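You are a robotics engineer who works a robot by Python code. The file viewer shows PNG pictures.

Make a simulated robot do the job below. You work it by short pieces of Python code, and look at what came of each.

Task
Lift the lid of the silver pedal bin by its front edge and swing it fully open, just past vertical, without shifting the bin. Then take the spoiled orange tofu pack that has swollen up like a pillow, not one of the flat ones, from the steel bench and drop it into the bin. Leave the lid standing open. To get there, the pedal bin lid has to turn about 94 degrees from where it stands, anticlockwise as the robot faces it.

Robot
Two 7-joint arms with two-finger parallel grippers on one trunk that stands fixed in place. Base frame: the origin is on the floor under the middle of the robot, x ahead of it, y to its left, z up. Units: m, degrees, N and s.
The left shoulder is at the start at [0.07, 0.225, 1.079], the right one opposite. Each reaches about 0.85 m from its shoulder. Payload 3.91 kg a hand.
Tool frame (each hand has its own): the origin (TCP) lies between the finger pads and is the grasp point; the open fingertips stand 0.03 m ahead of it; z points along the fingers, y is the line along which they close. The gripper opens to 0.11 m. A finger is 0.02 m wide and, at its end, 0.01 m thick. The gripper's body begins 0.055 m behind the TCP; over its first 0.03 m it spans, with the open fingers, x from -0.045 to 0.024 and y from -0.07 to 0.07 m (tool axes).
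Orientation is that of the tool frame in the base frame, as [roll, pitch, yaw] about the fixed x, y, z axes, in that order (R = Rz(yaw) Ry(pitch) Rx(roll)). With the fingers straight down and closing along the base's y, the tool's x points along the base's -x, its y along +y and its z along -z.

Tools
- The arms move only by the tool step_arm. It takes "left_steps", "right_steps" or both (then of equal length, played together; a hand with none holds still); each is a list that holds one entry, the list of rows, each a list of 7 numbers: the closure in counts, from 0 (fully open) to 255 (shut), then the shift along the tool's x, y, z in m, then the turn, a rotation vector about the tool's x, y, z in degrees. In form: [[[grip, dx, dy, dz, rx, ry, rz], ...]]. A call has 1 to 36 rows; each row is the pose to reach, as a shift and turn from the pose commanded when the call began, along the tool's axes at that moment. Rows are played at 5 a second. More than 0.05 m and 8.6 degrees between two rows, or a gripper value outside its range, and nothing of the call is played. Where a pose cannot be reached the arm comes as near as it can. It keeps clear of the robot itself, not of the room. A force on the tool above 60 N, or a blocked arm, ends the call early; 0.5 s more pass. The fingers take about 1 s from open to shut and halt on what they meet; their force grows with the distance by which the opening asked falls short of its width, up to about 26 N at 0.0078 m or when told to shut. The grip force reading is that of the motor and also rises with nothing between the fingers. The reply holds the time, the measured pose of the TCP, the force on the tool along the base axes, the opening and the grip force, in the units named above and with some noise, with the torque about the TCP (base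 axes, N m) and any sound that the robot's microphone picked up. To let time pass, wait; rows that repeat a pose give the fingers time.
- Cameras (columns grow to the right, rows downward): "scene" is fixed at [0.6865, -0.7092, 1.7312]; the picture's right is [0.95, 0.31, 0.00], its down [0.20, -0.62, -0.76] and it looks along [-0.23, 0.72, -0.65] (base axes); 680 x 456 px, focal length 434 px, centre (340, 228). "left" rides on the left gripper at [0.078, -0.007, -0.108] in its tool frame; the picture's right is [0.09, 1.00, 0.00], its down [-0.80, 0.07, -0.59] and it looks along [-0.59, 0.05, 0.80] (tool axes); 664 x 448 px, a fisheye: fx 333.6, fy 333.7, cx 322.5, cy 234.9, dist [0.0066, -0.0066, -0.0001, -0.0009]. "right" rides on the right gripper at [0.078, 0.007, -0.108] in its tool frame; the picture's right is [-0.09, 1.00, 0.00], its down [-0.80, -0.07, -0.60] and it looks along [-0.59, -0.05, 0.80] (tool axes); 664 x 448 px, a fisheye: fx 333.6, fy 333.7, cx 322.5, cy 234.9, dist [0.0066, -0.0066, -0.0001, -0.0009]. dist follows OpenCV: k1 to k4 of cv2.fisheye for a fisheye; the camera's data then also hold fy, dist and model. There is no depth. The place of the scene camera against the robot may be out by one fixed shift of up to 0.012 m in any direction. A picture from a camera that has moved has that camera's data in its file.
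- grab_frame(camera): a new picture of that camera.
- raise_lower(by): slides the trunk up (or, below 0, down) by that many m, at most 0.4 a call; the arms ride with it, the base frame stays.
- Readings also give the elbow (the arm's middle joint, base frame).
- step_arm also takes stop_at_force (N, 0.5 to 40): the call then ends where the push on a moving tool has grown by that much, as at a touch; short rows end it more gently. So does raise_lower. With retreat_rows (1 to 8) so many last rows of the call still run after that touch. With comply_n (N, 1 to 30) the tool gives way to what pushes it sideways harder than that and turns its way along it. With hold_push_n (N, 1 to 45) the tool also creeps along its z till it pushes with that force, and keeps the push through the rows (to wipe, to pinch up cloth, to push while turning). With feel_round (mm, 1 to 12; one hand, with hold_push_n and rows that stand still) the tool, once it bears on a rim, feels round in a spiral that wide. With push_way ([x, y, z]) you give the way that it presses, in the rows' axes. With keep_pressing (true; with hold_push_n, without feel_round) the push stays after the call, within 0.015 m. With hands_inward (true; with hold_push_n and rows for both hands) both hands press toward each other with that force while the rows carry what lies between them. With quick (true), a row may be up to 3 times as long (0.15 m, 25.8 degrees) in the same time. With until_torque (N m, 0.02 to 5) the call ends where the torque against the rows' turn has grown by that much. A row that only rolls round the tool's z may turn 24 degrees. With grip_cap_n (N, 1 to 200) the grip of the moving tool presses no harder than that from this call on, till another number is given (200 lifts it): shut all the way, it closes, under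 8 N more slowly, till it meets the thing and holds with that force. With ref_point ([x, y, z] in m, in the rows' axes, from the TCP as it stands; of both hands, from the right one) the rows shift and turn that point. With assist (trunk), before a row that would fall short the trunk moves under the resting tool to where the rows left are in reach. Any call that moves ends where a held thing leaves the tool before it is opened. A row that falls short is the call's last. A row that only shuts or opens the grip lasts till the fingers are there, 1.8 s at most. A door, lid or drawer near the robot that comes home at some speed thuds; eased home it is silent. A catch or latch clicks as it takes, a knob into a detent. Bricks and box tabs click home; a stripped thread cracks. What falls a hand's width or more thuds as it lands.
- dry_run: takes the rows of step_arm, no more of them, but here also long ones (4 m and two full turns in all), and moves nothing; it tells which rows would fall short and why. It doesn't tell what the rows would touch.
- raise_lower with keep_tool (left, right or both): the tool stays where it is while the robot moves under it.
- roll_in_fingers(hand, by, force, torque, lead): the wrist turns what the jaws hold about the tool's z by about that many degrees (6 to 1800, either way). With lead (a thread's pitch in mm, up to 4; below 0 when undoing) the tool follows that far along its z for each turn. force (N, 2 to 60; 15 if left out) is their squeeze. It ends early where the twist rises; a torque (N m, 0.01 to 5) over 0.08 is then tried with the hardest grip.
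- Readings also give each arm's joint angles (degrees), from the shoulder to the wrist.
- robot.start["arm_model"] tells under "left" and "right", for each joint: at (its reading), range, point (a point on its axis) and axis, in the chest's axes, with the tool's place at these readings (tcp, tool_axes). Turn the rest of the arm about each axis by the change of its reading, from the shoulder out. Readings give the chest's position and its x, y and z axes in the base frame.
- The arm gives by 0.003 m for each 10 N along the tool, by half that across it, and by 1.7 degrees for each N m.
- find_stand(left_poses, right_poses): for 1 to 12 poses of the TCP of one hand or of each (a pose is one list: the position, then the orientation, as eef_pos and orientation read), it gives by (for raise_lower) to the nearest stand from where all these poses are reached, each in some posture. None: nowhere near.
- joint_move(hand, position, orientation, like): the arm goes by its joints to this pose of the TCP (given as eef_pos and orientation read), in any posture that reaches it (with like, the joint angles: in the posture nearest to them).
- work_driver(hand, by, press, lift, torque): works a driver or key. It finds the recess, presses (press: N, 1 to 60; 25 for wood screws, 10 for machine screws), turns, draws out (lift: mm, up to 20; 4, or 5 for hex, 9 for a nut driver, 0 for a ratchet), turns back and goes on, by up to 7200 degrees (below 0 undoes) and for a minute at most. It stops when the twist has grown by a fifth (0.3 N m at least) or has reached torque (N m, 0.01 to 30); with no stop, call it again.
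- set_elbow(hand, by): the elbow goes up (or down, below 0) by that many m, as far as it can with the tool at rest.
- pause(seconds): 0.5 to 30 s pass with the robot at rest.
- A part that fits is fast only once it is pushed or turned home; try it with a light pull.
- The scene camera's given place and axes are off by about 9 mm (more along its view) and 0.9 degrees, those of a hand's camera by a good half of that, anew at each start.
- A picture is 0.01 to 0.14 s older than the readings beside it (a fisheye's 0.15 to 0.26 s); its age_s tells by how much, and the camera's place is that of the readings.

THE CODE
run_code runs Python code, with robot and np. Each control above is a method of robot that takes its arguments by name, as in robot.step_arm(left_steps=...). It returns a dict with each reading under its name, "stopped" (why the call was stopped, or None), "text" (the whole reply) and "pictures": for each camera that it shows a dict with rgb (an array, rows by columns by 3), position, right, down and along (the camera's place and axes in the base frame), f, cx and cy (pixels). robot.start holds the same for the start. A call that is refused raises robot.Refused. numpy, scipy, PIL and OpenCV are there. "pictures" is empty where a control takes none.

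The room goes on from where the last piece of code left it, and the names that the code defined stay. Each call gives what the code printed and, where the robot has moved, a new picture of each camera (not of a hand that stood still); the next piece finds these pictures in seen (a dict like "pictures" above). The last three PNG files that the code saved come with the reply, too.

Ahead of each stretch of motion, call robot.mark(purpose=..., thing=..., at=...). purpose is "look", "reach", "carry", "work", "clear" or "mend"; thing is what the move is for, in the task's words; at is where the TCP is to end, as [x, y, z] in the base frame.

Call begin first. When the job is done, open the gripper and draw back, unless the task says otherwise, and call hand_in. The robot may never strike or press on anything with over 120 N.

Request:
begin()

```text
The code runs in /workdir/runs/start0.
clock: 0.0
left_eef_pos: [0.3335, 0.3899, 1.0959]
left_orientation: [-179.8, -0.2, -179.9]
left_force: [0.1, -0.9, -0.1]
left_ft_torque: [0.0, -0.01, 0.0]
left_opening: 0.1102
left_finger_force: 0.2
left_joint angles: [14.0, 145.9, 3.4, 112.6, -83.8, 57.9, 110.4]
left_elbow: [0.0291, 0.3906, 1.3249]
right_eef_pos: [0.3737, 0.038, 1.1844]
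right_orientation: [180.0, -0.1, -180.0]
right_force: [-0.9, -0.3, 0.3]
right_ft_torque: [0.0, 0.0, 0.01]
right_opening: 0.1102
right_finger_force: 0.0
right_joint angles: [168.0, -8.6, -124.8, 76.6, -83.9, 84.9, 151.6]
right_elbow: [0.1403, -0.1632, 1.3646]
trunk travel left (down, up): [-0.574, 0.366]
chest position: [0.0015, 0.0015, 1.0792]
chest axes: [[1.0, -0.0004, -0.0024], [0.0004, 1.0, -0.0019], [0.0024, 0.0019, 1.0]]
at 0 s; pictures: scene, right, left
```

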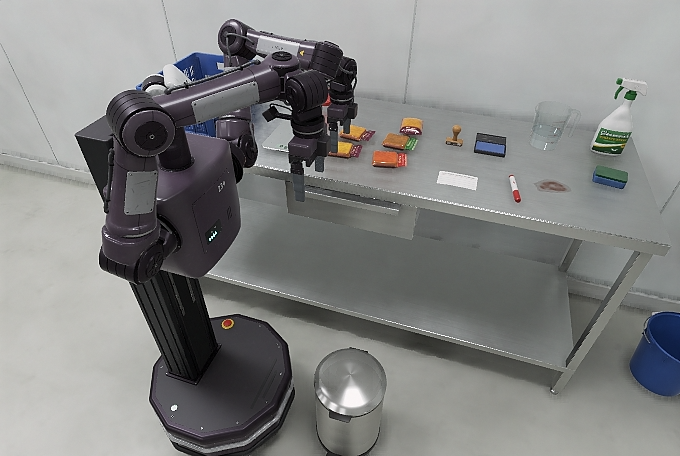

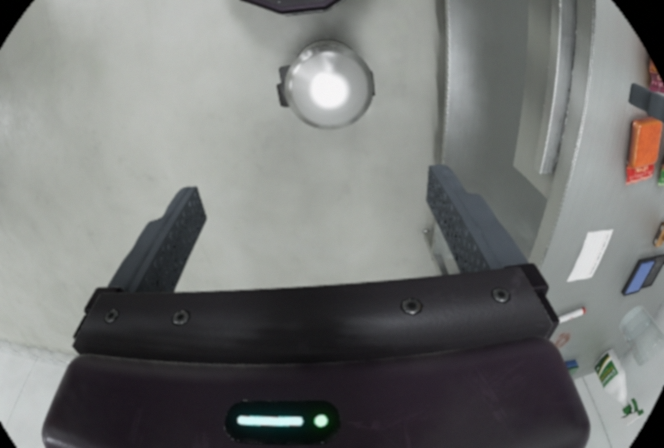

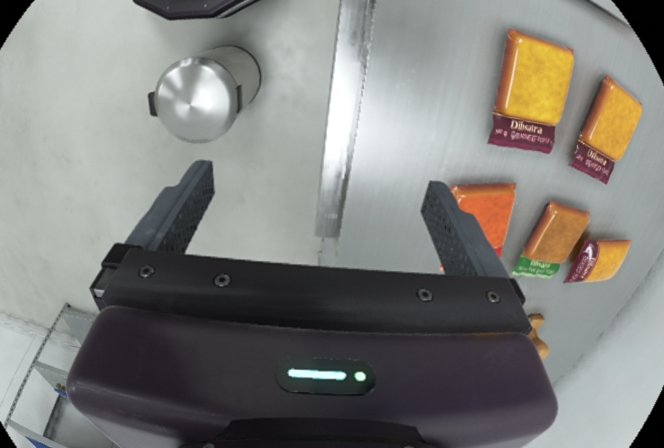

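```python
import numpy as np, cv2
from PIL import Image
S=robot.start
for k,v in S.items():
    if k not in('pictures',): print(k, v)
for c,p in S['pictures'].items():
    print(c,{k:(v if k!='rgb' else v.shape) for k,v in p.items()})
def crop(p,box,scale,name):
    im=Image.fromarray(p['rgb']).crop(box)
    im=im.resize((int(im.width*scale),int(im.height*scale)),Image.BICUBIC)
    im.save(name)
P0=S['pictures']
crop(P0['scene'],(290,330,410,456),7,'a.png')
crop(P0['scene'],(310,100,450,190),7,'b.png')
crop(P0['left'],(130,30,280,160),7,'c.png')
```

```text
stopped None
text clock: 0.0
left_eef_pos: [0.3335, 0.3899, 1.0959]
left_orientation: [-179.8, -0.2, -179.9]
left_force: [0.1, -0.9, -0.1]
left_ft_torque: [0.0, -0.01, 0.0]
left_opening: 0.1102
left_finger_force: 0.2
left_joint angles: [14.0, 145.9, 3.4, 112.6, -83.8, 57.9, 110.4]
left_elbow: [0.0291, 0.3906, 1.3249]
right_eef_pos: [0.3737, 0.038, 1.1844]
right_orientation: [180.0, -0.1, -180.0]
right_force: [-0.9, -0.3, 0.3]
right_ft_torque: [0.0, 0.0, 0.01]
right_opening: 0.1102
right_finger_force: 0.0
right_joint angles: [168.0, -8.6, -124.8, 76.6, -83.9, 84.9, 151.6]
right_elbow: [0.1403, -0.1632, 1.3646]
trunk travel left (down, up): [-0.574, 0.366]
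chest position: [0.0015, 0.0015, 1.0792]
chest axes: [[1.0, -0.0004, -0.0024], [0.0004, 1.0, -0.0019], [0.0024, 0.0019, 1.0]]
clock 0.0
left_eef_pos [0.3335, 0.3899, 1.0959]
left_orientation [-179.8, -0.2, -179.9]
left_force [0.1, -0.9, -0.1]
left_ft_torque [0.0, -0.01, 0.0]
left_opening 0.1102
left_finger_force 0.2
left_joint angles [14.0, 145.9, 3.4, 112.6, -83.8, 57.9, 110.4]
left_elbow [0.0291, 0.3906, 1.3249]
right_eef_pos [0.3737, 0.038, 1.1844]
right_orientation [180.0, -0.1, -180.0]
right_force [-0.9, -0.3, 0.3]
right_ft_torque [0.0, 0.0, 0.01]
right_opening 0.1102
right_finger_force 0.0
right_joint angles [168.0, -8.6, -124.8, 76.6, -83.9, 84.9, 151.6]
right_elbow [0.1403, -0.1632, 1.3646]
trunk travel left (down, up) [-0.574, 0.366]
chest position [0.0015, 0.0015, 1.0792]
chest axes [[1.0, -0.0004, -0.0024], [0.0004, 1.0, -0.0019], [0.0024, 0.0019, 1.0]]
arm_model {'left': {'at': [14.0, 145.95, 3.37, 112.61, -83.8, 57.85, 110.35], 'range': [[-66.0, 170.0], [-23.0, 147.0], [-147.0, 147.0], [2.0, 144.0], [-84.0, 84.0], [-115.0, 115.0], [-172.0, 172.0]], 'point': [[0.0674, 0.153, 0.0006], [0.0674, 0.223, 0.0008], [0.0492, 0.2732, 0.0732], [0.0259, 0.3895, 0.2476], [0.3042, 0.3253, 0.249], [0.3265, 0.3849, 0.2093], [0.3267, 0.3851, 0.1543]], 'axis': [[0.0, -1.0, -0.0019], [0.9697, -0.0005, 0.2443], [0.2024, -0.5584, -0.8045], [0.1935, 0.8281, -0.5261], [-0.1822, -0.4966, -0.8487], [-0.9375, 0.3481, -0.0024], [-0.0035, -0.0027, 1.0]], 'slides': [False, False, False, False, False, False, False], 'tcp': [0.3272, 0.3855, 0.0193], 'tool_axes': [[-1.0, 0.0003, -0.0035], [0.0003, 1.0, 0.0027], [0.0035, 0.0027, -1.0]]}, 'right': {'at': [168.0, -8.59, -124.8, 76.59, -83.89, 84.93, 151.64], 'range': [[-66.0, 170.0], [-23.0, 147.0], [-147.0, 147.0], [2.0, 144.0], [-84.0, 84.0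], [-115.0, 115.0], [-172.0, 172.0]], 'point': [[0.0674, -0.157, 0.0001], [0.0674, -0.227, -0.0001], [0.0857, -0.2137, 0.087], [0.139, -0.1665, 0.2856], [0.3018, 0.0676, 0.3041], [0.3675, 0.0321, 0.2976], [0.3678, 0.0322, 0.2426]], 'axis': [[0.0, -1.0, -0.0019], [0.9786, 0.0004, -0.2055], [0.2032, 0.1476, 0.9679], [-0.8211, 0.5641, 0.0864], [0.074, -0.0449, 0.9962], [0.4752, 0.8798, 0.0043], [0.0038, 0.0029, -1.0]], 'slides': [False, False, False, False, False, False, False], 'tcp': [0.3683, 0.0326, 0.1076], 'tool_axes': [[-1.0, 0.0004, -0.0038], [0.0003, 1.0, 0.0029], [0.0038, 0.0029, -1.0]]}}
scene {'position': array([ 0.6865, -0.7092,  1.7312]), 'right': array([0.9518, 0.3067, 0.    ]), 'down': array([ 0.2009, -0.6233, -0.7557]), 'along': array([-0.2318,  0.7193, -0.6549]), 'f': 434.5, 'cx': 340.0, 'cy': 228.0, 'age_s': 0.086, 'rgb': (456, 680, 3)}
right {'position': array([0.297 , 0.045 , 1.2934]), 'right': array([ 0.0883,  0.9961, -0.0015]), 'down': array([ 0.8021, -0.0702,  0.5931]), 'along': array([ 0.5907, -0.0536, -0.8051]), 'f': 333.6, 'cx': 322.5, 'cy': 234.9, 'fy': 333.7, 'dist': array([ 0.0066, -0.0066, -0.0001, -0.0009]), 'model': 'fisheye', 'age_s': 0.209, 'rgb': (448, 664, 3)}
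left {'position': array([0.2542, 0.3819, 1.2024]), 'right': array([-8.830e-02,  9.961e-01, -8.000e-04]), 'down': array([0.8021, 0.0716, 0.5929]), 'along': array([ 0.5906,  0.0518, -0.8053]), 'f': 333.6, 'cx': 322.5, 'cy': 234.9, 'fy': 333.7, 'dist': array([ 0.0066, -0.0066, -0.0001, -0.0009]), 'model': 'fisheye', 'age_s': 0.227, 'rgb': (448, 664, 3)}
at 0 s; pictures: a.png, b.png, c.png
```

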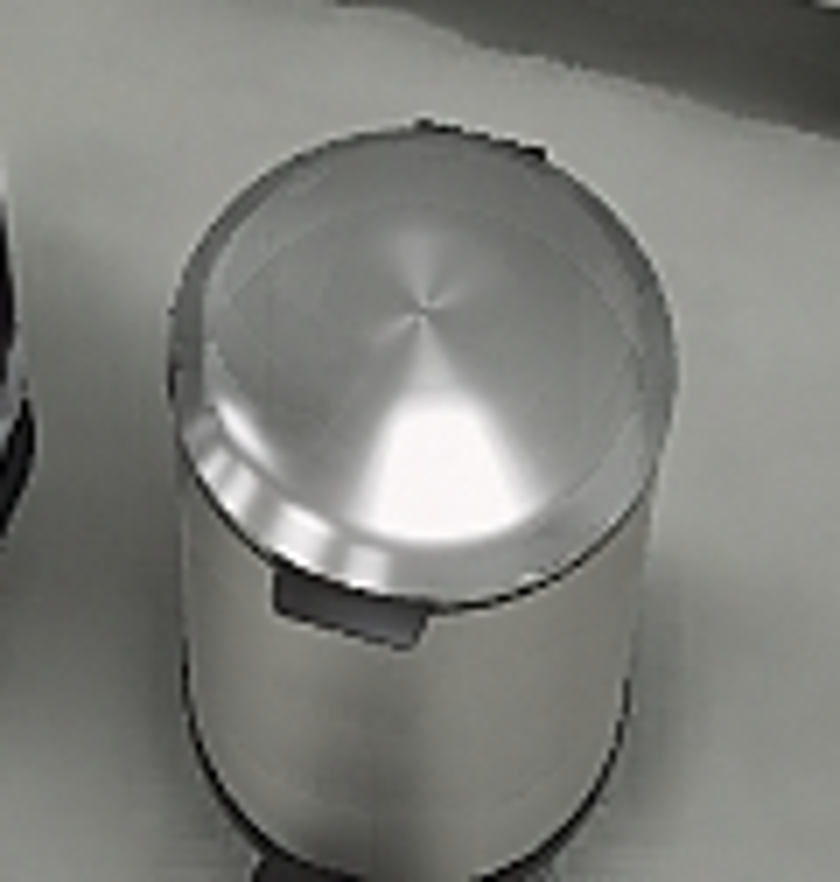

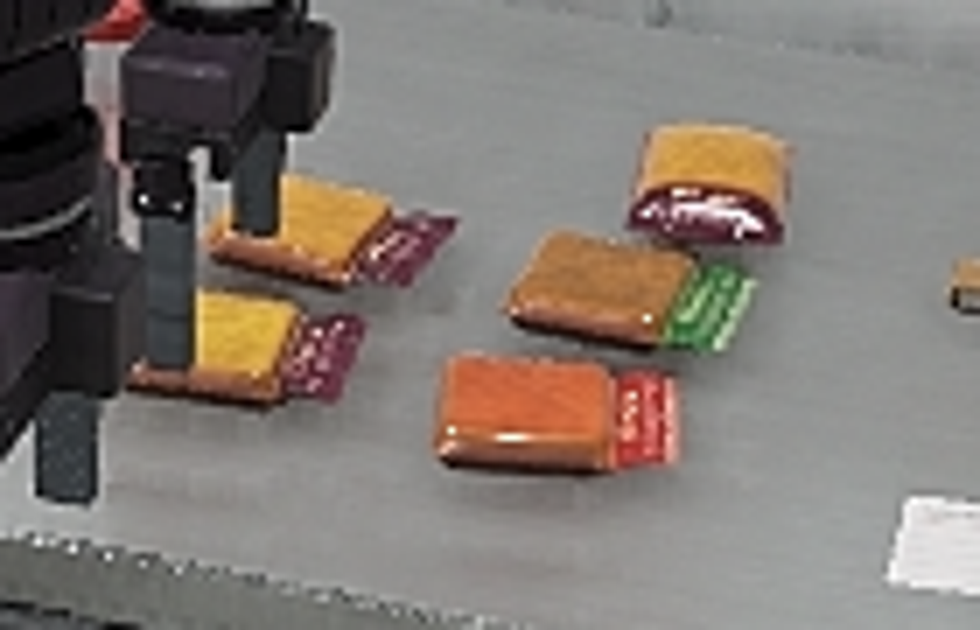

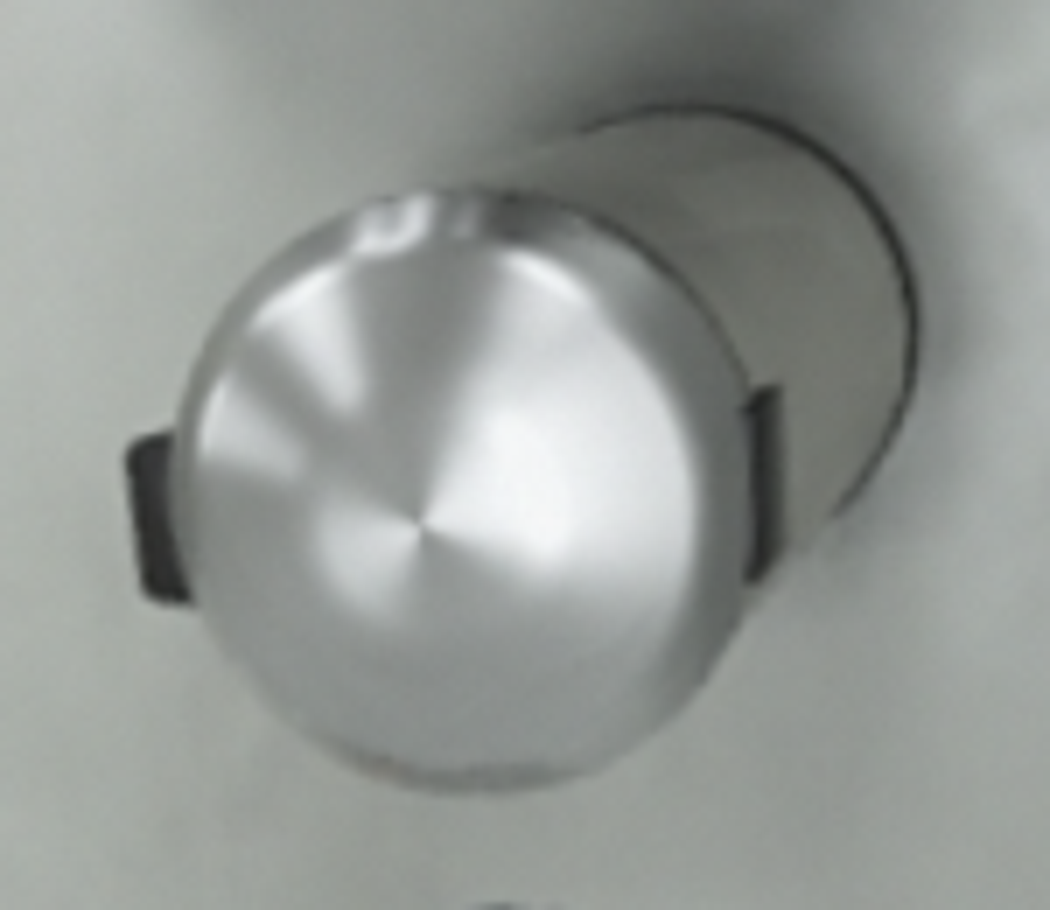

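```python
crop(P0['right'],(265,25,395,145),8,'a.png')
crop(P0['left'],(430,10,664,310),4,'b.png')
crop(P0['left'],(550,215,650,300),10,'c.png')
def ray(p,u,v):
    if p.get('model')=='fisheye':
        K=np.array([[p['f'],0,p['cx']],[0,p['fy'],p['cy']],[0,0,1.]])
        xd=(u-p['cx'])/p['f']; yd=(v-p['cy'])/p['fy']
        td=np.hypot(xd,yd); th=td
        k=p['dist']
        for i in range(20):
            th=td/(1+k[0]*th**2+k[1]*th**4+k[2]*th**6+k[3]*th**8)
        s=np.sin(th)/max(td,1e-9)
        d=np.array(p['right'])*xd*s+np.array(p['down'])*yd*s+np.array(p['along'])*np.cos(th)
    else:
        d=np.array(p['right'])*(u-p['cx'])/p['f']+np.array(p['down'])*(v-p['cy'])/p['f']+np.array(p['along'])
    return np.array(p['position'],float),d/np.linalg.norm(d)
def proj(p,X):
    X=np.atleast_2d(np.array(X,float))-p['position']
    x=X@p['right'];y=X@p['down'];z=X@p['along']
    if p.get('model')=='fisheye':
        r=np.hypot(x,y); th=np.arctan2(r,z);k=p['dist']
        td=th*(1+k[0]*th**2+k[1]*th**4+k[2]*th**6+k[3]*th**8)
        return np.stack([p['cx']+p['f']*td*x/r,p['cy']+p['fy']*td*y/r],1)
    return np.stack([p['cx']+p['f']*x/z,p['cy']+p['f']*y/z],1)
def tri(obs):
    A=np.zeros((3,3));b=np.zeros(3)
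    rs=[ray(*o) for o in obs]
    for o,d in rs:
        M=np.eye(3)-np.outer(d,d);A+=M;b+=M@o
    X=np.linalg.solve(A,b)
    return X,[np.linalg.norm(np.cross(X-o,d)) for o,d in rs]
def onz(p,u,v,z):
    o,d=ray(p,u,v); return o+d*(z-o[2])/d[2]
sc,L,R=P0['scene'],P0['left'],P0['right']
def cp(box,s,x,y): return (box[0]+x/s-0.5,box[1]+y/s-0.5)
bs=(290,330);bl=(130,30)
print('apex',tri([(sc,*cp(bs,7,424,311)),(L,*cp(bl,7,423,527))]))
print('tab c1',tri([(sc,*cp(bs,7,274,610)),(L,*cp(bl,7,126,447))]))
print('tab c2',tri([(sc,*cp(bs,7,412,648)),(L,*cp(bl,7,146,601))]))
print('hinge 1',tri([(sc,*cp(bs,7,418,121)),(L,*cp(bl,7,765,388))]))
print('hinge 2',tri([(sc,*cp(bs,7,547,149)),(L,*cp(bl,7,760,582))]))
```

```text
apex (array([0.47312381, 0.05761926, 0.38175139]), [np.float64(0.0023427406749491073), np.float64(0.002342740674949172)])
tab c1 (array([ 0.44541057, -0.08729468,  0.34243617]), [np.float64(0.0018125884488542222), np.float64(0.0018125884488542517)])
tab c2 (array([ 0.51139786, -0.08490295,  0.34253899]), [np.float64(0.00211930193173979), np.float64(0.002119301931739679)])
hinge 1 (array([0.43008355, 0.18231831, 0.34498275]), [np.float64(0.004776081990648985), np.float64(0.0047760819906490625)])
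hinge 2 (array([0.50232667, 0.18171768, 0.35369749]), [np.float64(0.0029842353310656758), np.float64(0.0029842353310657508)])
at 0 s; pictures: a.png, b.png, c.png
```

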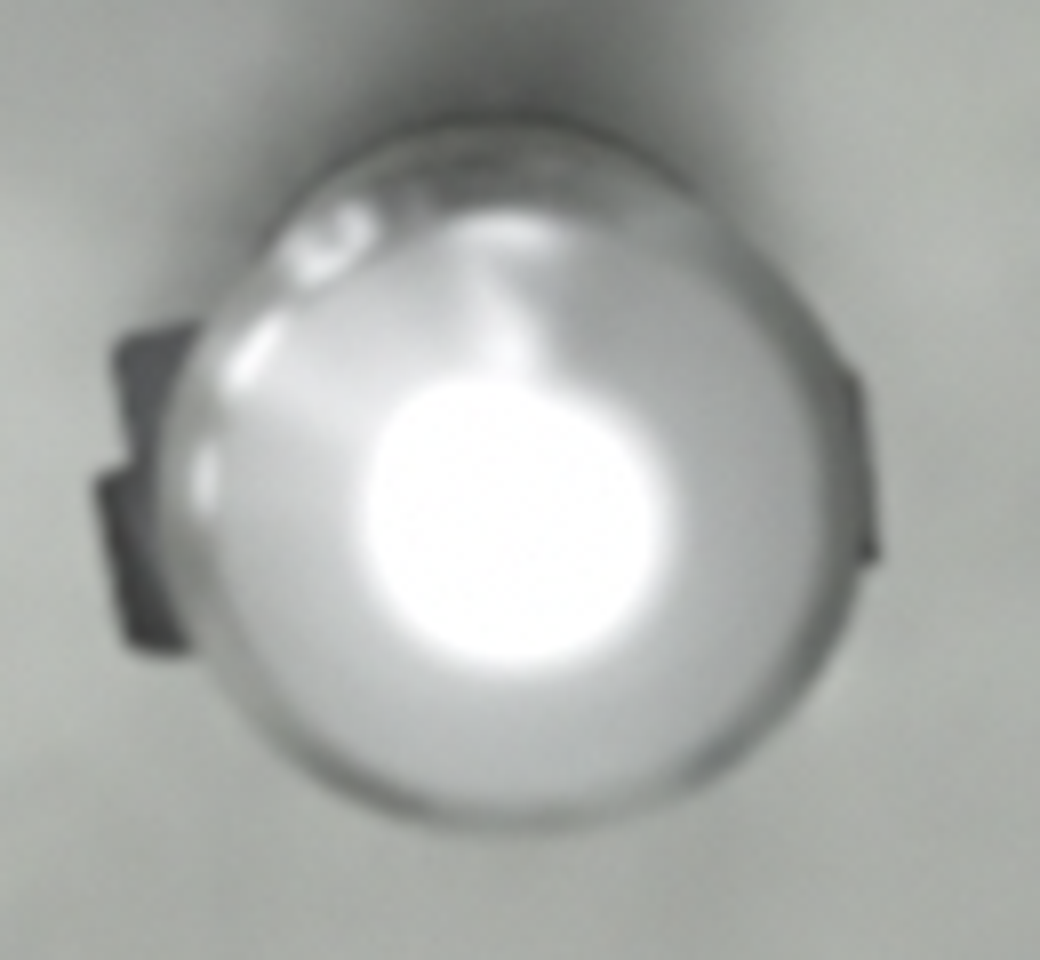

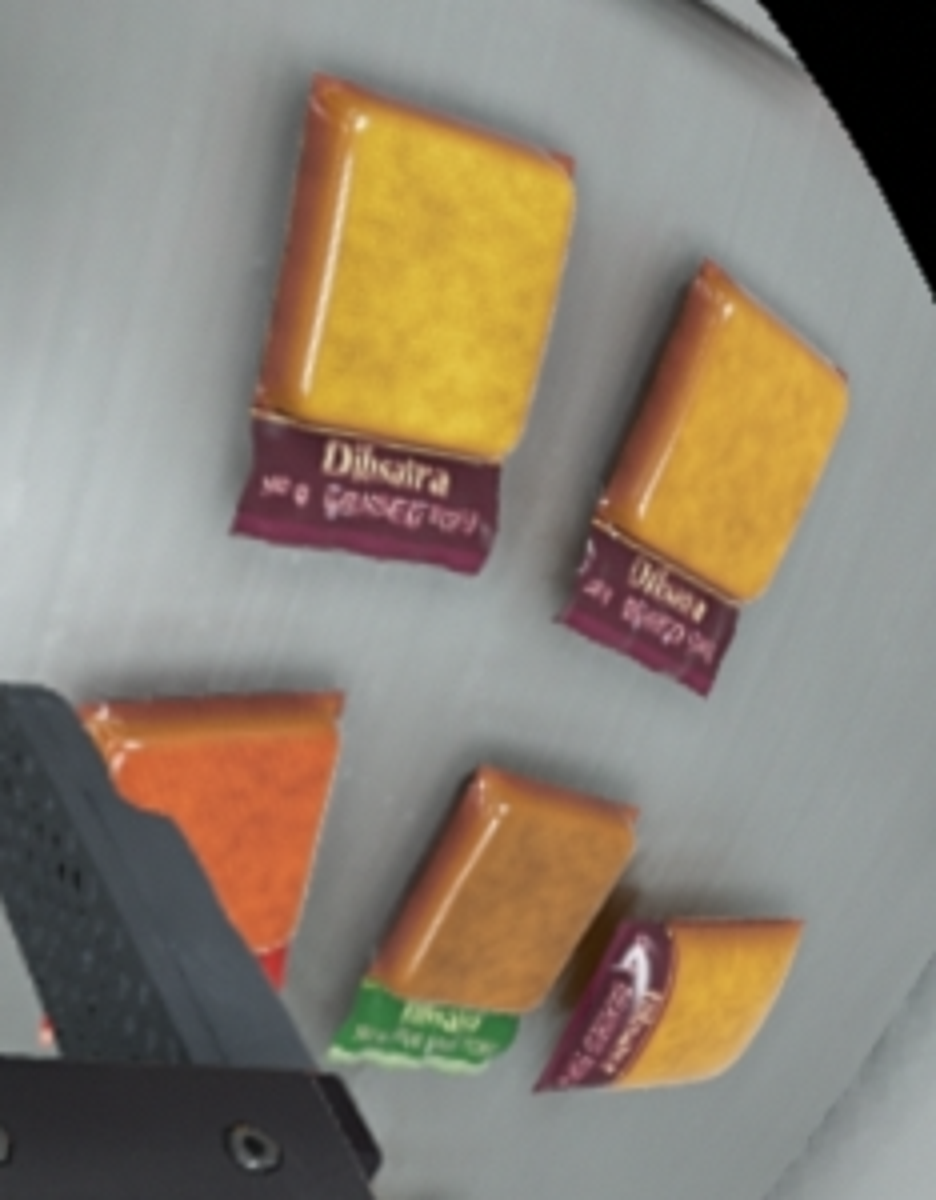

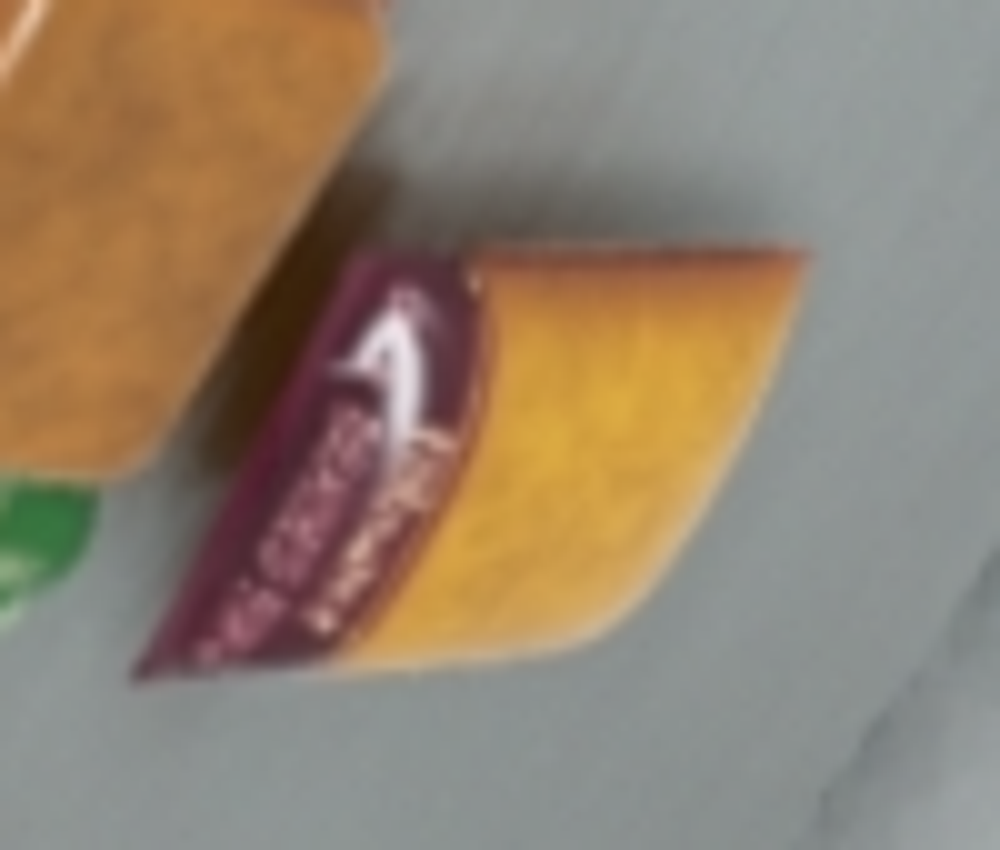

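```python
br=(265,25)
print('tab c1',tri([(sc,*cp(bs,7,274,610)),(L,*cp(bl,7,126,447)),(R,*cp(br,8,93,480))]))
print('tab c2',tri([(sc,*cp(bs,7,412,648)),(L,*cp(bl,7,146,601)),(R,*cp(br,8,128,655))]))
print('tab c1 LR',tri([(L,*cp(bl,7,126,447)),(R,*cp(br,8,93,480))]))
print('tab c2 LR',tri([(L,*cp(bl,7,146,601)),(R,*cp(br,8,128,655))]))
print('h1',tri([(sc,*cp(bs,7,418,121)),(L,*cp(bl,7,765,388)),(R,*cp(br,8,860,372))]))
print('h2',tri([(sc,*cp(bs,7,547,149)),(L,*cp(bl,7,760,582)),(R,*cp(br,8,882,560))]))
bp=(310,100);bq=(550,215)
print('pack near -x',tri([(sc,*cp(bp,7,627,226)),(L,*cp(bq,10,355,255))]))
print('pack near +x',tri([(sc,*cp(bp,7,783,243)),(L,*cp(bq,10,132,684))]))
print('pack far -x',tri([(sc,*cp(bp,7,647,130)),(L,*cp(bq,10,812,252))]))
bq2=(430,10)
print('green corner',tri([(sc,*cp(bp,7,724,352)),(L,*cp(bq2,4,329,1055))]))
print('brown corner',tri([(sc,*cp(bp,7,503,311)),(L,*cp(bq2,4,480,768))]))
print('yel corner',tri([(sc,*cp(bp,7,335,402)),(L,*cp(bq2,4,231,532))]))
print('yel corner',tri([(sc,*cp(bp,7,368,316)),(L,*cp(bq2,4,478,575))]))
print('yel2 corner',tri([(sc,*cp(bp,7,461,217)),(L,*cp(bq2,4,709,697))]))
crop(sc,(200,60,680,400),3,'a.png')
```

```text
tab c1 (array([ 0.45002178, -0.09261326,  0.34768567]), [np.float64(0.003757424336997551), np.float64(0.009361299058037398), np.float64(0.01187461375241878)])
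tab c2 (array([ 0.5158163 , -0.08972323,  0.34798433]), [np.float64(0.003391872998595627), np.float64(0.009268184475973251), np.float64(0.011444271081818133)])
tab c1 LR (array([ 0.45918447, -0.1085461 ,  0.30421282]), [np.float64(0.006941194779010389), np.float64(0.006941194779010401)])
tab c2 LR (array([ 0.52707619, -0.10415849,  0.30822796]), [np.float64(0.0072586132270186935), np.float64(0.007258613227018753)])
h1 (array([0.43448858, 0.17643473, 0.34807836]), [np.float64(0.005176460539866167), np.float64(0.010226476015455961), np.float64(0.011688264058514414)])
h2 (array([0.50501578, 0.17772021, 0.35577518]), [np.float64(0.0035690286038026486), np.float64(0.006516944935595957), np.float64(0.007673364466188501)])
pack near -x (array([0.44288412, 0.76409742, 0.92314049]), [np.float64(0.00827204073547186), np.float64(0.008272040735472028)])
pack near +x (array([0.52618936, 0.77592167, 0.92011483]), [np.float64(0.008660709943444906), np.float64(0.008660709943444948)])
pack far -x (array([0.43153177, 0.87868987, 0.92322272]), [np.float64(0.007429442729591479), np.float64(0.007429442729591474)])
green corner (array([0.51464456, 0.66773056, 0.91382031]), [np.float64(0.007593005645970185), np.float64(0.007593005645970105)])
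brown corner (array([0.39727396, 0.6666441 , 0.91836524]), [np.float64(0.007360824547053951), np.float64(0.007360824547054134)])
yel corner (array([0.34036891, 0.54849397, 0.92538737]), [np.float64(0.0049765881202921206), np.float64(0.00497658812029207)])
yel corner (array([0.33587222, 0.62458693, 0.92992947]), [np.float64(0.005685117277832018), np.float64(0.005685117277831817)])
yel2 corner (array([0.35476667, 0.74690354, 0.92467921]), [np.float64(0.00682150036954952), np.float64(0.0068215003695494296)])
at 0 s; pictures: a.png
```

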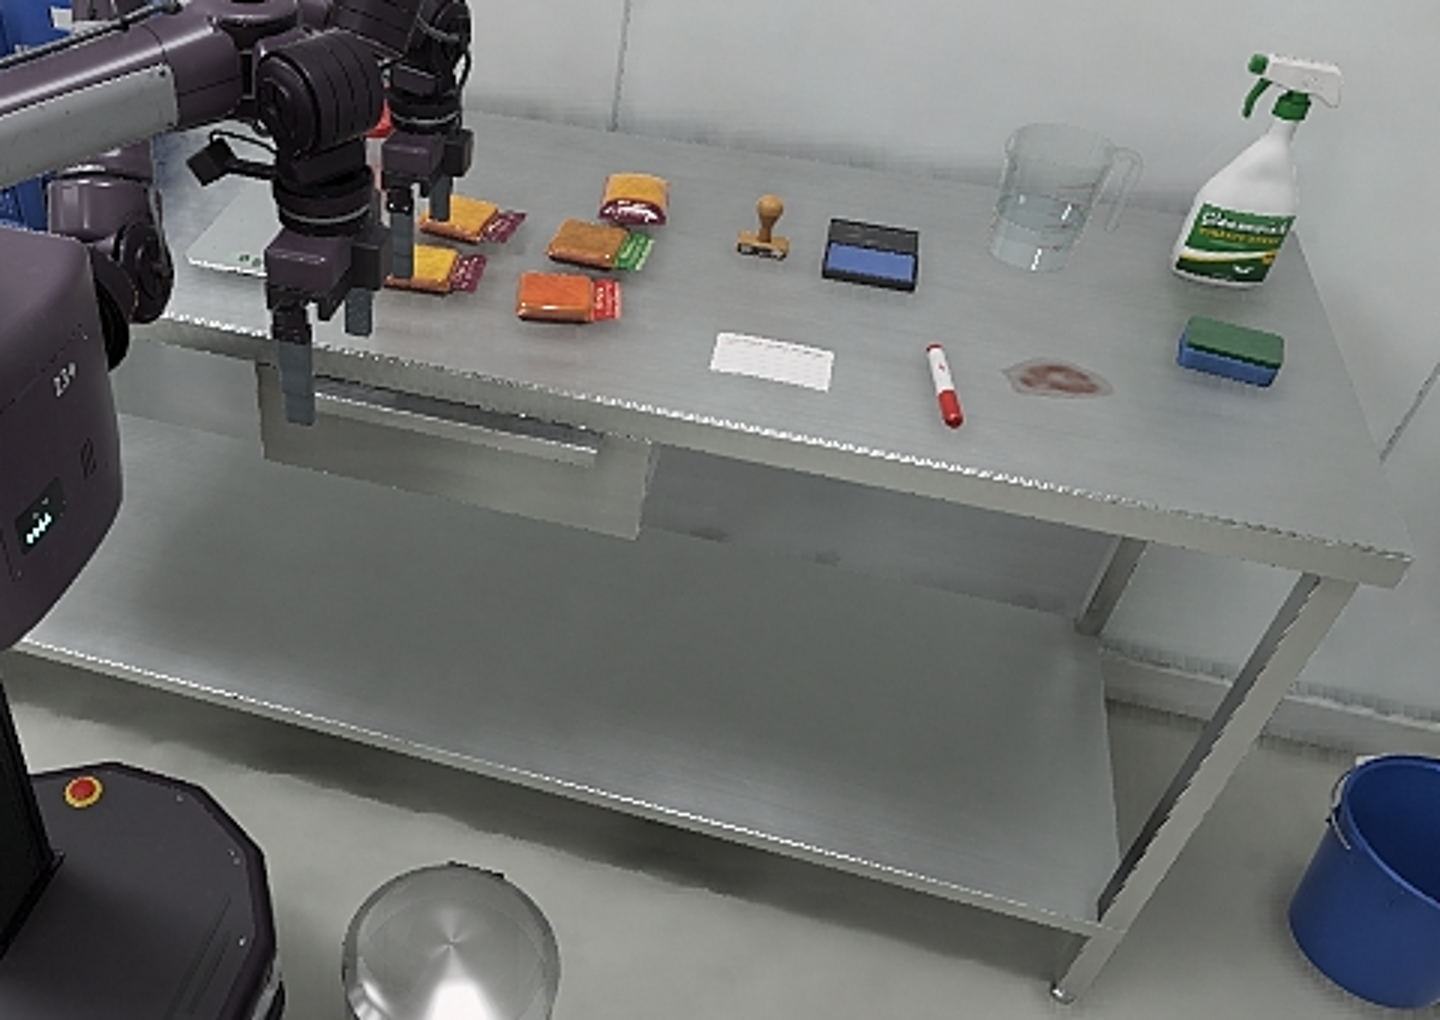

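```python
from scipy.spatial.transform import Rotation as Rot
from scipy.optimize import least_squares
AM=S['arm_model']
def fk(hand,q,chest=None,axes=None):
    m=AM[hand]
    Rm=np.eye(3);t=np.zeros(3);pts=[]
    for i in range(7):
        p=np.array(m['point'][i]);a=np.array(m['axis'][i]);a=a/np.linalg.norm(a)
        pts.append(Rm@p+t)
        Ri=Rot.from_rotvec(a*np.radians(q[i]-m['at'][i])).as_matrix()
        t=Rm@(p-Ri@p)+t; Rm=Rm@Ri
    tcp=Rm@np.array(m['tcp'])+t
    T=Rm@np.array(m['tool_axes']).T
    pts=np.array(pts+[tcp])
    if chest is None: chest=S['chest position']
    if axes is None: axes=S['chest axes']
    C=np.array(axes).T
    return pts@C.T+np.array(chest),C@T
for h in('left','right'):
    p,T=fk(h,S[h+'_joint angles']);print(p.round(3),T.round(3))
def rpy(T): return Rot.from_matrix(T).as_euler('xyz',degrees=True)
def mat(o): return Rot.from_euler('xyz',o,degrees=True).as_matrix()
def frame(z,x):
    z=np.array(z,float);z/=np.linalg.norm(z);x=np.array(x,float);x-=z*(x@z);x/=np.linalg.norm(x)
    return np.stack([x,np.cross(z,x),z],1)
def pose(p,T): return [float(v) for v in list(p)+list(rpy(T))]
H=np.array([0.47,0.178,0.348])
for sx in(1,-1):
  for lag in (0,15,30):
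    ps=[]
    for a in np.linspace(0,94,6):
        Ra=Rot.from_rotvec([-np.radians(a),0,0]).as_matrix()
        Rb=Rot.from_rotvec([-np.radians(a*(1-lag/94)),0,0]).as_matrix()
        ps.append(pose(H+Ra@np.array([0.01,-0.28,0]),Rb@frame([0,1,0],[sx,0,0])))
    print(sx,lag,robot.find_stand(right_poses=ps))
for t in (20,30,35,40,45,55):
  for sx in (1,-1):
    tt=np.radians(t)
    T=Rot.from_euler('z',7,degrees=True).as_matrix()@frame([0,np.sin(tt),-np.cos(tt)],[0,sx,0])
    print(t,sx,robot.find_stand(left_poses=[pose([0.478,0.82,0.93],T)]))
# bench edge
for uv in [(200+160/3,60+315/3),(200+1410/3,60+557/3)]: print(onz(sc,*uv,0.90))
for uv in [(374,20),(355,130),(338,235)]: print(onz(L,*uv,0.90))
for uv in [(225,56),(195,53),(140,85),(195,135)]: print('crate',onz(sc,*uv,1.05),onz(sc,*uv,0.9))
```

```text
[[0.069 0.154 1.079]
 [0.069 0.224 1.079]
 [0.051 0.275 1.152]
 [0.028 0.392 1.326]
 [0.306 0.327 1.327]
 [0.329 0.387 1.287]
 [0.329 0.387 1.232]
 [0.329 0.387 1.097]] [[-1.     0.     0.001]
 [ 0.     1.    -0.001]
 [-0.001 -0.001 -1.   ]]
[[ 0.069 -0.156  1.079]
 [ 0.069 -0.226  1.079]
 [ 0.087 -0.212  1.166]
 [ 0.141 -0.164  1.365]
 [ 0.304  0.07   1.382]
 [ 0.37   0.034  1.376]
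 [ 0.37   0.034  1.321]
 [ 0.37   0.034  1.186]] [[-1.     0.     0.002]
 [ 0.     1.     0.   ]
 [-0.002  0.    -1.   ]]
1 0 {'stopped': None, 'text': 'by: None', 'by': None, 'pictures': {}}
1 15 {'stopped': None, 'text': 'by: None', 'by': None, 'pictures': {}}
1 30 {'stopped': None, 'text': 'by: -0.4', 'by': -0.4, 'pictures': {}}
-1 0 {'stopped': None, 'text': 'by: None', 'by': None, 'pictures': {}}
-1 15 {'stopped': None, 'text': 'by: None', 'by': None, 'pictures': {}}
-1 30 {'stopped': None, 'text': 'by: -0.4', 'by': -0.4, 'pictures': {}}
20 1 {'stopped': None, 'text': 'by: None', 'by': None, 'pictures': {}}
20 -1 {'stopped': None, 'text': 'by: None', 'by': None, 'pictures': {}}
30 1 {'stopped': None, 'text': 'by: None', 'by': None, 'pictures': {}}
30 -1 {'stopped': None, 'text': 'by: None', 'by': None, 'pictures': {}}
35 1 {'stopped': None, 'text': 'by: None', 'by': None, 'pictures': {}}
35 -1 {'stopped': None, 'text': 'by: None', 'by': None, 'pictures': {}}
40 1 {'stopped': None, 'text': 'by: None', 'by': None, 'pictures': {}}
40 -1 {'stopped': None, 'text': 'by: None', 'by': None, 'pictures': {}}
45 1 {'stopped': None, 'text': 'by: 0.0', 'by': 0.0, 'pictures': {}}
45 -1 {'stopped': None, 'text': 'by: 0.0', 'by': 0.0, 'pictures': {}}
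55 1 {'stopped': None, 'text': 'by: 0.0', 'by': 0.0, 'pictures': {}}
55 -1 {'stopped': None, 'text': 'by: 0.0', 'by': 0.0, 'pictures': {}}
[-5.85487269e-04  4.31678617e-01  9.00000000e-01]
[1.29175722 0.4144931  0.9       ]
[0.2464191  0.42489298 0.9       ]
[0.35115782 0.42099038 0.9       ]
[0.47456463 0.41875762 0.9       ]
crate [-0.39201064  0.98515718  1.05      ] [-0.62949831  1.35825403  0.9       ]
crate [-0.53846945  0.9775891   1.05      ] [-0.80820729  1.34901946  0.9       ]
crate [-0.54786459  0.60437381  1.05      ] [-0.81967124  0.89362231  0.9       ]
crate [-0.13183988  0.32728851  1.05      ] [-0.31203803  0.55552292  0.9       ]
at 0 s; pictures: scene
```

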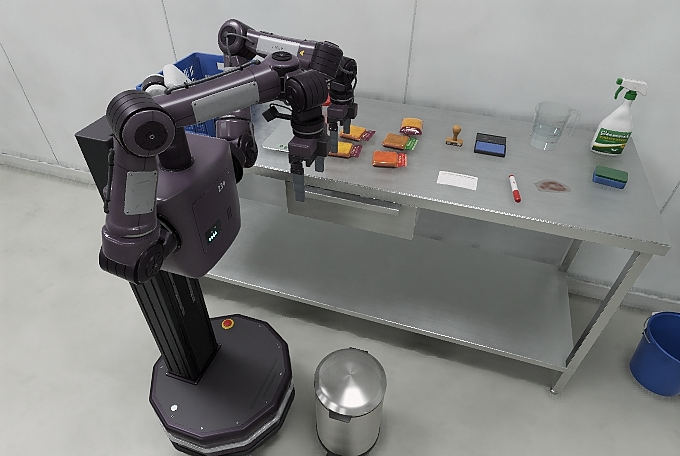

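```python
def Rx(a): return Rot.from_rotvec([np.radians(a),0,0]).as_matrix()
def lidposes(psi,sx,angs,tip=np.array([0.478,-0.075,0.345])):
    s,c=np.sin(np.radians(psi)),np.cos(np.radians(psi))
    T=frame([s,c,0],[sx*c,-sx*s,0]); p=tip-0.03*T[:,2]
    return [(H+Rx(-a)@(p-H),Rx(-a)@T) for a in angs]
for psi in (20,30,40,50,60):
    for sx in(1,-1):
        lp=lidposes(psi,sx,np.linspace(0,94,6))
        ps=[pose(*x) for x in lp]+[pose(lp[0][0]-0.06*lp[0][1][:,2],lp[0][1]),pose(lp[-1][0]-0.06*lp[-1][1][:,2],lp[-1][1])]
        print(psi,sx,robot.find_stand(right_poses=ps)['by'])
def ik(hand,p,T,q0,dz=0,w=0.002,marg=3):
    m=AM[hand];rg=np.array(m['range']);ch=np.array(S['chest position'])+[0,0,dz]
    q0=np.clip(q0,rg[:,0]+marg+.1,rg[:,1]-marg-.1)
    def f(q):
        P,Tq=fk(hand,q,ch)
        return np.r_[(P[-1]-p)*100,Rot.from_matrix(Tq@T.T).as_rotvec()*30,w*(q-q0)]
    r=least_squares(f,q0,bounds=(rg[:,0]+marg,rg[:,1]-marg),max_nfev=60)
    return r.x,np.linalg.norm(r.fun[:6])
rng=np.random.default_rng(0)
for psi,sx,dz in [(45,-1,-0.3),(45,1,-0.3)]:
    lp=lidposes(psi,sx,np.linspace(0,94,8))
    print('==',psi,sx,dz)
    for k in range(10):
        rg=np.array(AM['right']['range'])
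        q=rng.uniform(rg[:,0],rg[:,1]) if k else np.array(S['right_joint angles'])
        es=[];qs=[]
        for p,T in lp:
            q,e=ik('right',p,T,q,dz);es.append(e);qs.append(q)
            if e>0.2:break
        if max(es)<0.2:
            ch=np.array(S['chest position'])+[0,0,dz]
            print(k,qs[0].round(),qs[-1].round(),fk('right',qs[0],ch)[0][3].round(2),fk('right',qs[-1],ch)[0][3].round(2))
```

```text
20 1 None
20 -1 None
30 1 None
30 -1 None
40 1 -0.2
40 -1 -0.2
50 1 -0.2
50 -1 -0.2
60 1 -0.3
60 -1 -0.3
== 45 -1 -0.3
4 [-10.  31. -28.  88. -10.  30. 106.] [  46.  -20.  -59.   88.  -31. -111.   87.] [ 0.04 -0.37  0.52] [ 0.28 -0.11  0.6 ]
== 45 1 -0.3
2 [ 18.  46. -80.  86.  37.  24. -42.] [  46.  -20.  -59.   88.  -31. -111.  -93.] [ 0.14 -0.43  0.57] [ 0.28 -0.11  0.6 ]
4 [ -3.  39. -44.  88.   8.  30. -62.] [  46.  -20.  -59.   88.  -31. -111.  -93.] [ 0.07 -0.4   0.54] [ 0.28 -0.11  0.6 ]
9 [-11.  29. -25.  88. -14.  29. -77.] [  46.  -20.  -59.   88.  -31. -111.  -93.] [ 0.03 -0.36  0.51] [ 0.28 -0.11  0.6 ]
at 0 s; pictures: scene
```

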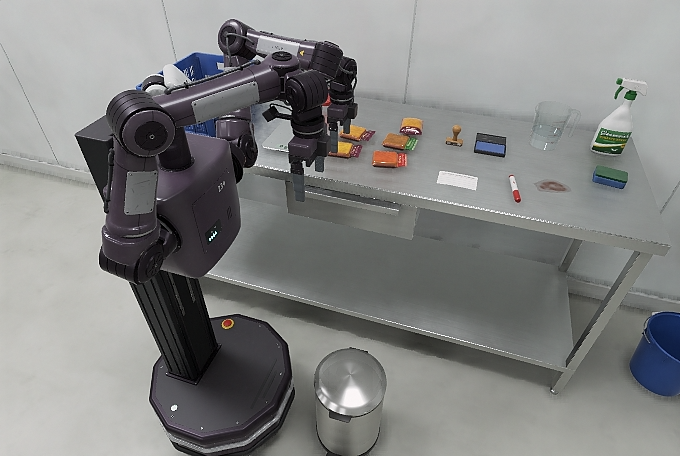

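```python
def ikc(hand,p,T,q0,dz=0):
    m=AM[hand];rg=np.array(m['range']);ch=np.array(S['chest position'])+[0,0,dz]
    q0=np.clip(q0,rg[:,0]+.6,rg[:,1]-.6)
    def f(q):
        P,Tq=fk(hand,q,ch)
        mg=np.minimum(q-rg[:,0],rg[:,1]-q)
        return np.r_[(P[-1]-p)*100,Rot.from_matrix(Tq@T.T).as_rotvec()*30,0.0005*(q-q0),0.3*np.exp(-mg/10)]
    r=least_squares(f,q0,bounds=(rg[:,0]+.5,rg[:,1]-.5),max_nfev=80)
    return r.x,np.linalg.norm(r.fun[:6]),np.minimum(r.x-rg[:,0],rg[:,1]-r.x).min()
for psi in (40,45,50):
  for dz in (-0.2,-0.23,-0.26):
    lp=lidposes(psi,-1,np.linspace(0,96,7))
    lp=[(lp[0][0]-0.06*lp[0][1][:,2],lp[0][1])]+lp+[(lp[-1][0]-0.06*lp[-1][1][:,2],lp[-1][1])]
    q=np.array([0,30,-40,70,0,30,110.]);out=[];qs=[]
    for p,T in lp:
        q,e,mg=ikc('right',p,T,q,dz);out.append((round(e,2),round(mg)));qs.append(q)
    print(psi,dz,[(float(a),b) for a,b in out],qs[1].round(),qs[-2].round())
pl,Tl=fk('left',S['left_joint angles'])
q=np.array(S['left_joint angles'])
for dz in (-0.05,-0.1,-0.15,-0.2,-0.25):
    q,e=ik('left',pl[-1],Tl,q,dz,marg=0.5)
    print(dz,q.round(),round(e,2),fk('left',q,np.array(S['chest position'])+[0,0,dz])[0][3].round(3))
```

```text
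40 -0.2 [(0.0, 55), (0.0, 49), (0.0, 54), (0.0, 34), (0.0, 24), (0.0, 27), (0.0, 23), (0.0, 8), (0.01, 5)] [  6.  26. -46.  58.  -3.  49. 109.] [  47.  -15.  -75.   80.    6. -101.   66.]
40 -0.23 [(0.0, 59), (0.0, 53), (0.0, 48), (0.0, 29), (0.0, 21), (0.0, 25), (0.0, 19), (0.01, 7), (0.02, 2)] [  2.  30. -44.  68.  -4.  43. 110.] [  48.  -16.  -74.   82.    9. -105.   62.]
40 -0.26 [(0.0, 58), (0.0, 56), (0.0, 42), (0.0, 24), (0.0, 18), (0.0, 23), (0.0, 15), (0.01, 5), (0.66, 1)] [ -0.  33. -42.  76.  -4.  39. 112.] [  51.  -18.  -72.   83.   11. -108.   58.]
45 -0.2 [(0.0, 53), (0.0, 47), (0.0, 53), (0.0, 33), (0.0, 23), (0.0, 26), (0.0, 24), (0.0, 9), (0.01, 6)] [  2.  24. -43.  60.   0.  45. 109.] [  49.  -14.  -80.   82.    4. -100.   72.]
45 -0.23 [(0.0, 57), (0.0, 51), (0.0, 46), (0.0, 28), (0.0, 20), (0.0, 23), (0.0, 21), (0.0, 8), (0.01, 3)] [ -1.  28. -41.  70.   0.  40. 110.] [  51.  -15.  -78.   84.    6. -103.   68.]
45 -0.26 [(0.0, 54), (0.0, 55), (0.0, 40), (0.0, 23), (0.0, 16), (0.0, 22), (0.0, 17), (0.01, 7), (0.12, 1)] [ -4.  32. -40.  78.   0.  36. 111.] [  52.  -16.  -76.   85.    8. -106.   64.]
50 -0.2 [(0.0, 51), (0.0, 45), (0.0, 52), (0.0, 33), (0.0, 24), (0.0, 27), (0.0, 24), (0.0, 11), (0.01, 7)] [ -1.  22. -41.  62.   4.  43. 109.] [ 52. -12. -85.  83.   4. -99.  77.]
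50 -0.23 [(0.0, 54), (0.0, 49), (0.0, 46), (0.0, 28), (0.0, 20), (0.0, 24), (0.0, 21), (0.0, 10), (0.01, 4)] [ -4.  26. -40.  72.   4.  38. 110.] [  53.  -13.  -82.   85.    5. -102.   73.]
50 -0.26 [(0.0, 51), (0.0, 52), (0.0, 40), (0.0, 23), (0.0, 16), (0.0, 21), (0.0, 18), (0.0, 9), (0.02, 1)] [ -7.  29. -38.  80.   5.  33. 111.] [  55.  -14.  -80.   87.    6. -105.   70.]
-0.05 [ 17. 146.   4. 111. -83.  60. 110.] 3.48 [0.016 0.389 1.276]
-0.1 [ 19. 146.   5. 108. -83.  61. 110.] 6.99 [0.008 0.388 1.224]
-0.15 [ 20. 146.   7. 105. -83.  62. 110.] 10.4 [1.000e-03 3.880e-01 1.172e+00]
-0.2 [ 21. 146.   9. 101. -83.  63. 110.] 13.74 [-0.004  0.387  1.121]
-0.25 [ 22. 146.  11.  97. -83.  64. 110.] 16.99 [-0.007  0.387  1.071]
at 0 s; pictures: none, as the robot has not moved
```

```python
from scipy.spatial.transform import Slerp
def Rz(a): return Rot.from_rotvec([0,0,np.radians(a)]).as_matrix()
cmd={h:(np.array(S[h+'_eef_pos']),mat(S[h+'_orientation'])) for h in('left','right')}
def rows(h,poses,grips):
    p0,T0=cmd[h]
    if np.isscalar(grips): grips=[grips]*len(poses)
    return [[[int(round(g))]+[float(v) for v in T0.T@(p-p0)]+[float(v) for v in Rot.from_matrix(T0.T@T).as_rotvec(degrees=True)] for (p,T),g in zip(poses,grips)]]
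def ease(n,r=0.25):
    t=np.linspace(0,1,n*20+1); v=np.minimum(1,np.minimum(t,1-t)/r); v=np.sin(v*np.pi/2)
    s=np.r_[0,np.cumsum((v[1:]+v[:-1])/2)];s/=s[-1]
    return s[20::20]
def line(a,b,n,via=None):
    sl=Slerp([0,1],Rot.from_matrix([a[1],b[1]]))
    out=[]
    for s in ease(n):
        s=min(s,1.)
        p=a[0]+(b[0]-a[0])*s if via is None else (1-s)**2*a[0]+2*s*(1-s)*np.array(via)+s*s*b[0]
        out.append((p,sl(s).as_matrix()))
    return out
def packT(t,sx,yaw=7):
    tt=np.radians(t);return Rz(yaw)@frame([0,np.sin(tt),-np.cos(tt)],[0,sx,0])
for sx in (1,-1):
    T=packT(45,sx)
    park=(np.array([0.42,0.57,1.23]),T)
    path=line(cmd['left'],park,18)+line(park,(np.array([0.48,0.77,0.99]),T),12)+line((np.array([0.48,0.77,0.99]),T),(np.array([0.48,0.812,0.935]),T),4)
    print(sx,robot.dry_run(left_steps=rows('left',path,0))['text'])
    q=np.array(S['left_joint angles'])
    for i,(p,T) in enumerate(path):
        q,e=ik('left',p,T,q,0,marg=0.1)
        if i%3==0: print(i,q.round(),round(e,2),fk('left',q)[0][3].round(2))
g0=lidposes(45,-1,[0])[0]
pre=(g0[0]-0.06*g0[1][:,2]+[0,0,0.2+0.06],g0[1])
print(pre[0])
path=line(cmd['right'],pre,20)
print(robot.dry_run(right_steps=rows('right',path,0))['text'])
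q=np.array(S['right_joint angles'])
for i,(p,T) in enumerate(path):
    q,e=ik('right',p,T,q,0,marg=0.1)
    if i%2==1: print(i,q.round(),round(e,2),fk('right',q)[0][3].round(2),fk('right',q)[0][5].round(2))
```

```text
1 left hand would fall short: row 2, 3, 4, 5, 6, 7, 8, 9, 10, 11, 12, 13, 14, 15, 16, 17, 18, 19, 20, 21, 22, 23, 24, 25, 26, 27, 28 (row 2: joint 2, 5 at its end (1 is at the shoulder); short by 0.008 m and 3.0 degrees; another posture of the arm reaches the last pose; with assist the robot looks for a place from which the rows are in reach)
0 [ 12. 147.   3. 111. -84.  58. 108.] 0.0 [0.04 0.39 1.33]
3 [  8. 147.   2. 107. -84.  53.  94.] 3.61 [0.05 0.39 1.33]
6 [  4. 147.   1. 103. -84.  44.  73.] 7.63 [0.07 0.39 1.33]
9 [  2. 147.  -1.  98. -84.  34.  51.] 9.99 [0.08 0.39 1.33]
12 [ -0. 147.  -0.  91. -84.  23.  28.] 10.29 [0.09 0.39 1.33]
15 [ -3. 147.   1.  85. -84.  14.   7.] 8.8 [0.1  0.39 1.33]
18 [ -4. 147.   2.  82. -84.  12.   2.] 7.67 [0.11 0.39 1.33]
21 [-17. 147.   1.  73. -84.  13.   2.] 2.36 [0.16 0.39 1.31]
24 [-31. 143.   0.  61. -78.  13.   1.] 0.0 [0.21 0.4  1.28]
27 [-46. 139.   0.  48. -68.  15.   1.] 0.0 [0.25 0.42 1.22]
30 [-56. 138.   1.  39. -63.  19.   1.] 0.0 [0.27 0.42 1.19]
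33 [-66. 142. -21.  38. -39.  36.  23.] 0.01 [0.29 0.41 1.16]
-1 left hand would fall short: row 4, 5, 6, 7, 8, 9, 10, 11, 12, 13, 14, 15, 16, 17, 18, 19, 20, 21, 22, 23, 24, 25, 26, 27, 33, 34 (row 4: joint 2, 5 at its end (1 is at the shoulder); short by 0.009 m and 3.0 degrees; another posture of the arm reaches the last pose; with assist the robot looks for a place from which the rows are in reach)
0 [ 13. 146.   3. 111. -84.  57. 111.] 0.0 [0.03 0.39 1.33]
3 [ 13. 147.   3. 108. -84.  51. 122.] 0.21 [0.03 0.39 1.33]
6 [ 13. 147.   3. 105. -84.  41. 139.] 1.34 [0.03 0.39 1.33]
9 [ 10. 147.   3. 100. -84.  31. 154.] 3.03 [0.05 0.39 1.33]
12 [  5. 147.   3.  94. -84.  21. 168.] 5.24 [0.07 0.39 1.33]
15 [ -3. 147.   2.  80. -84.  15. 172.] 8.05 [0.1  0.39 1.33]
18 [ -6. 147.   1.  75. -84.  14. 172.] 8.48 [0.12 0.39 1.33]
21 [-20. 147.   1.  64. -84.  16. 172.] 3.93 [0.18 0.39 1.31]
24 [-35. 139.  11.  53. -84.   7. 172.] 1.52 [0.22 0.42 1.26]
27 [-50. 132.  20.  42. -77.   0. 171.] 0.0 [0.24 0.44 1.2 ]
30 [-60. 133.  21.  32. -71.   6. 169.] 0.0 [0.26 0.44 1.17]
33 [-66. 131.  18.  31. -63.   9. 172.] 1.16 [0.26 0.45 1.14]
[ 0.41436039 -0.13863961  0.605     ]
right hand would fall short: row 3, 4, 5, 6, 7, 8, 9, 10, 11, 12, 13, 14, 15, 16, 17, 18, 19, 20 (row 3: joint 5, 7 at its end (1 is at the shoulder); short by 0.006 m and 1.0 degrees; another posture of the arm reaches the last pose; with assist the robot looks for a place from which the rows are in reach)
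1 [ 159.    3. -112.   84.  -81.   70.  166.] 0.0 [ 0.18 -0.22  1.36] [0.37 0.02 1.35]
3 [142.  17. -97.  93. -84.  50. 172.] 3.38 [ 0.25 -0.29  1.31] [ 0.39 -0.02  1.31]
5 [112.  35. -77. 109. -84.  25. 172.] 6.91 [ 0.3  -0.38  1.18] [ 0.41 -0.1   1.21]
7 [ 66.  45. -45. 127. -84.  -3. 172.] 5.31 [ 0.28 -0.43  1.  ] [ 0.37 -0.15  1.1 ]
9 [ 39.  48. -32. 138. -77. -20. 172.] 0.0 [ 0.21 -0.44  0.93] [ 0.32 -0.17  1.03]
11 [  6.  61. -27. 136. -38. -19. 141.] 0.0 [ 0.1  -0.48  0.93] [ 0.31 -0.2   0.93]
13 [-12.  59. -28. 125. -13.  -4. 121.] 0.0 [ 0.05 -0.48  0.92] [ 0.3  -0.23  0.83]
15 [-16.  50. -32. 108.  -4.  16. 113.] 0.0 [ 0.03 -0.45  0.88] [ 0.29 -0.26  0.72]
17 [-14.  41. -34.  91.  -1.  33. 111.] 0.0 [ 0.03 -0.41  0.85] [ 0.28 -0.27  0.64]
19 [-13.  37. -34.  83.  -0.  40. 111.] 0.0 [ 0.03 -0.4   0.83] [ 0.28 -0.27  0.61]
at 0 s; pictures: scene
```

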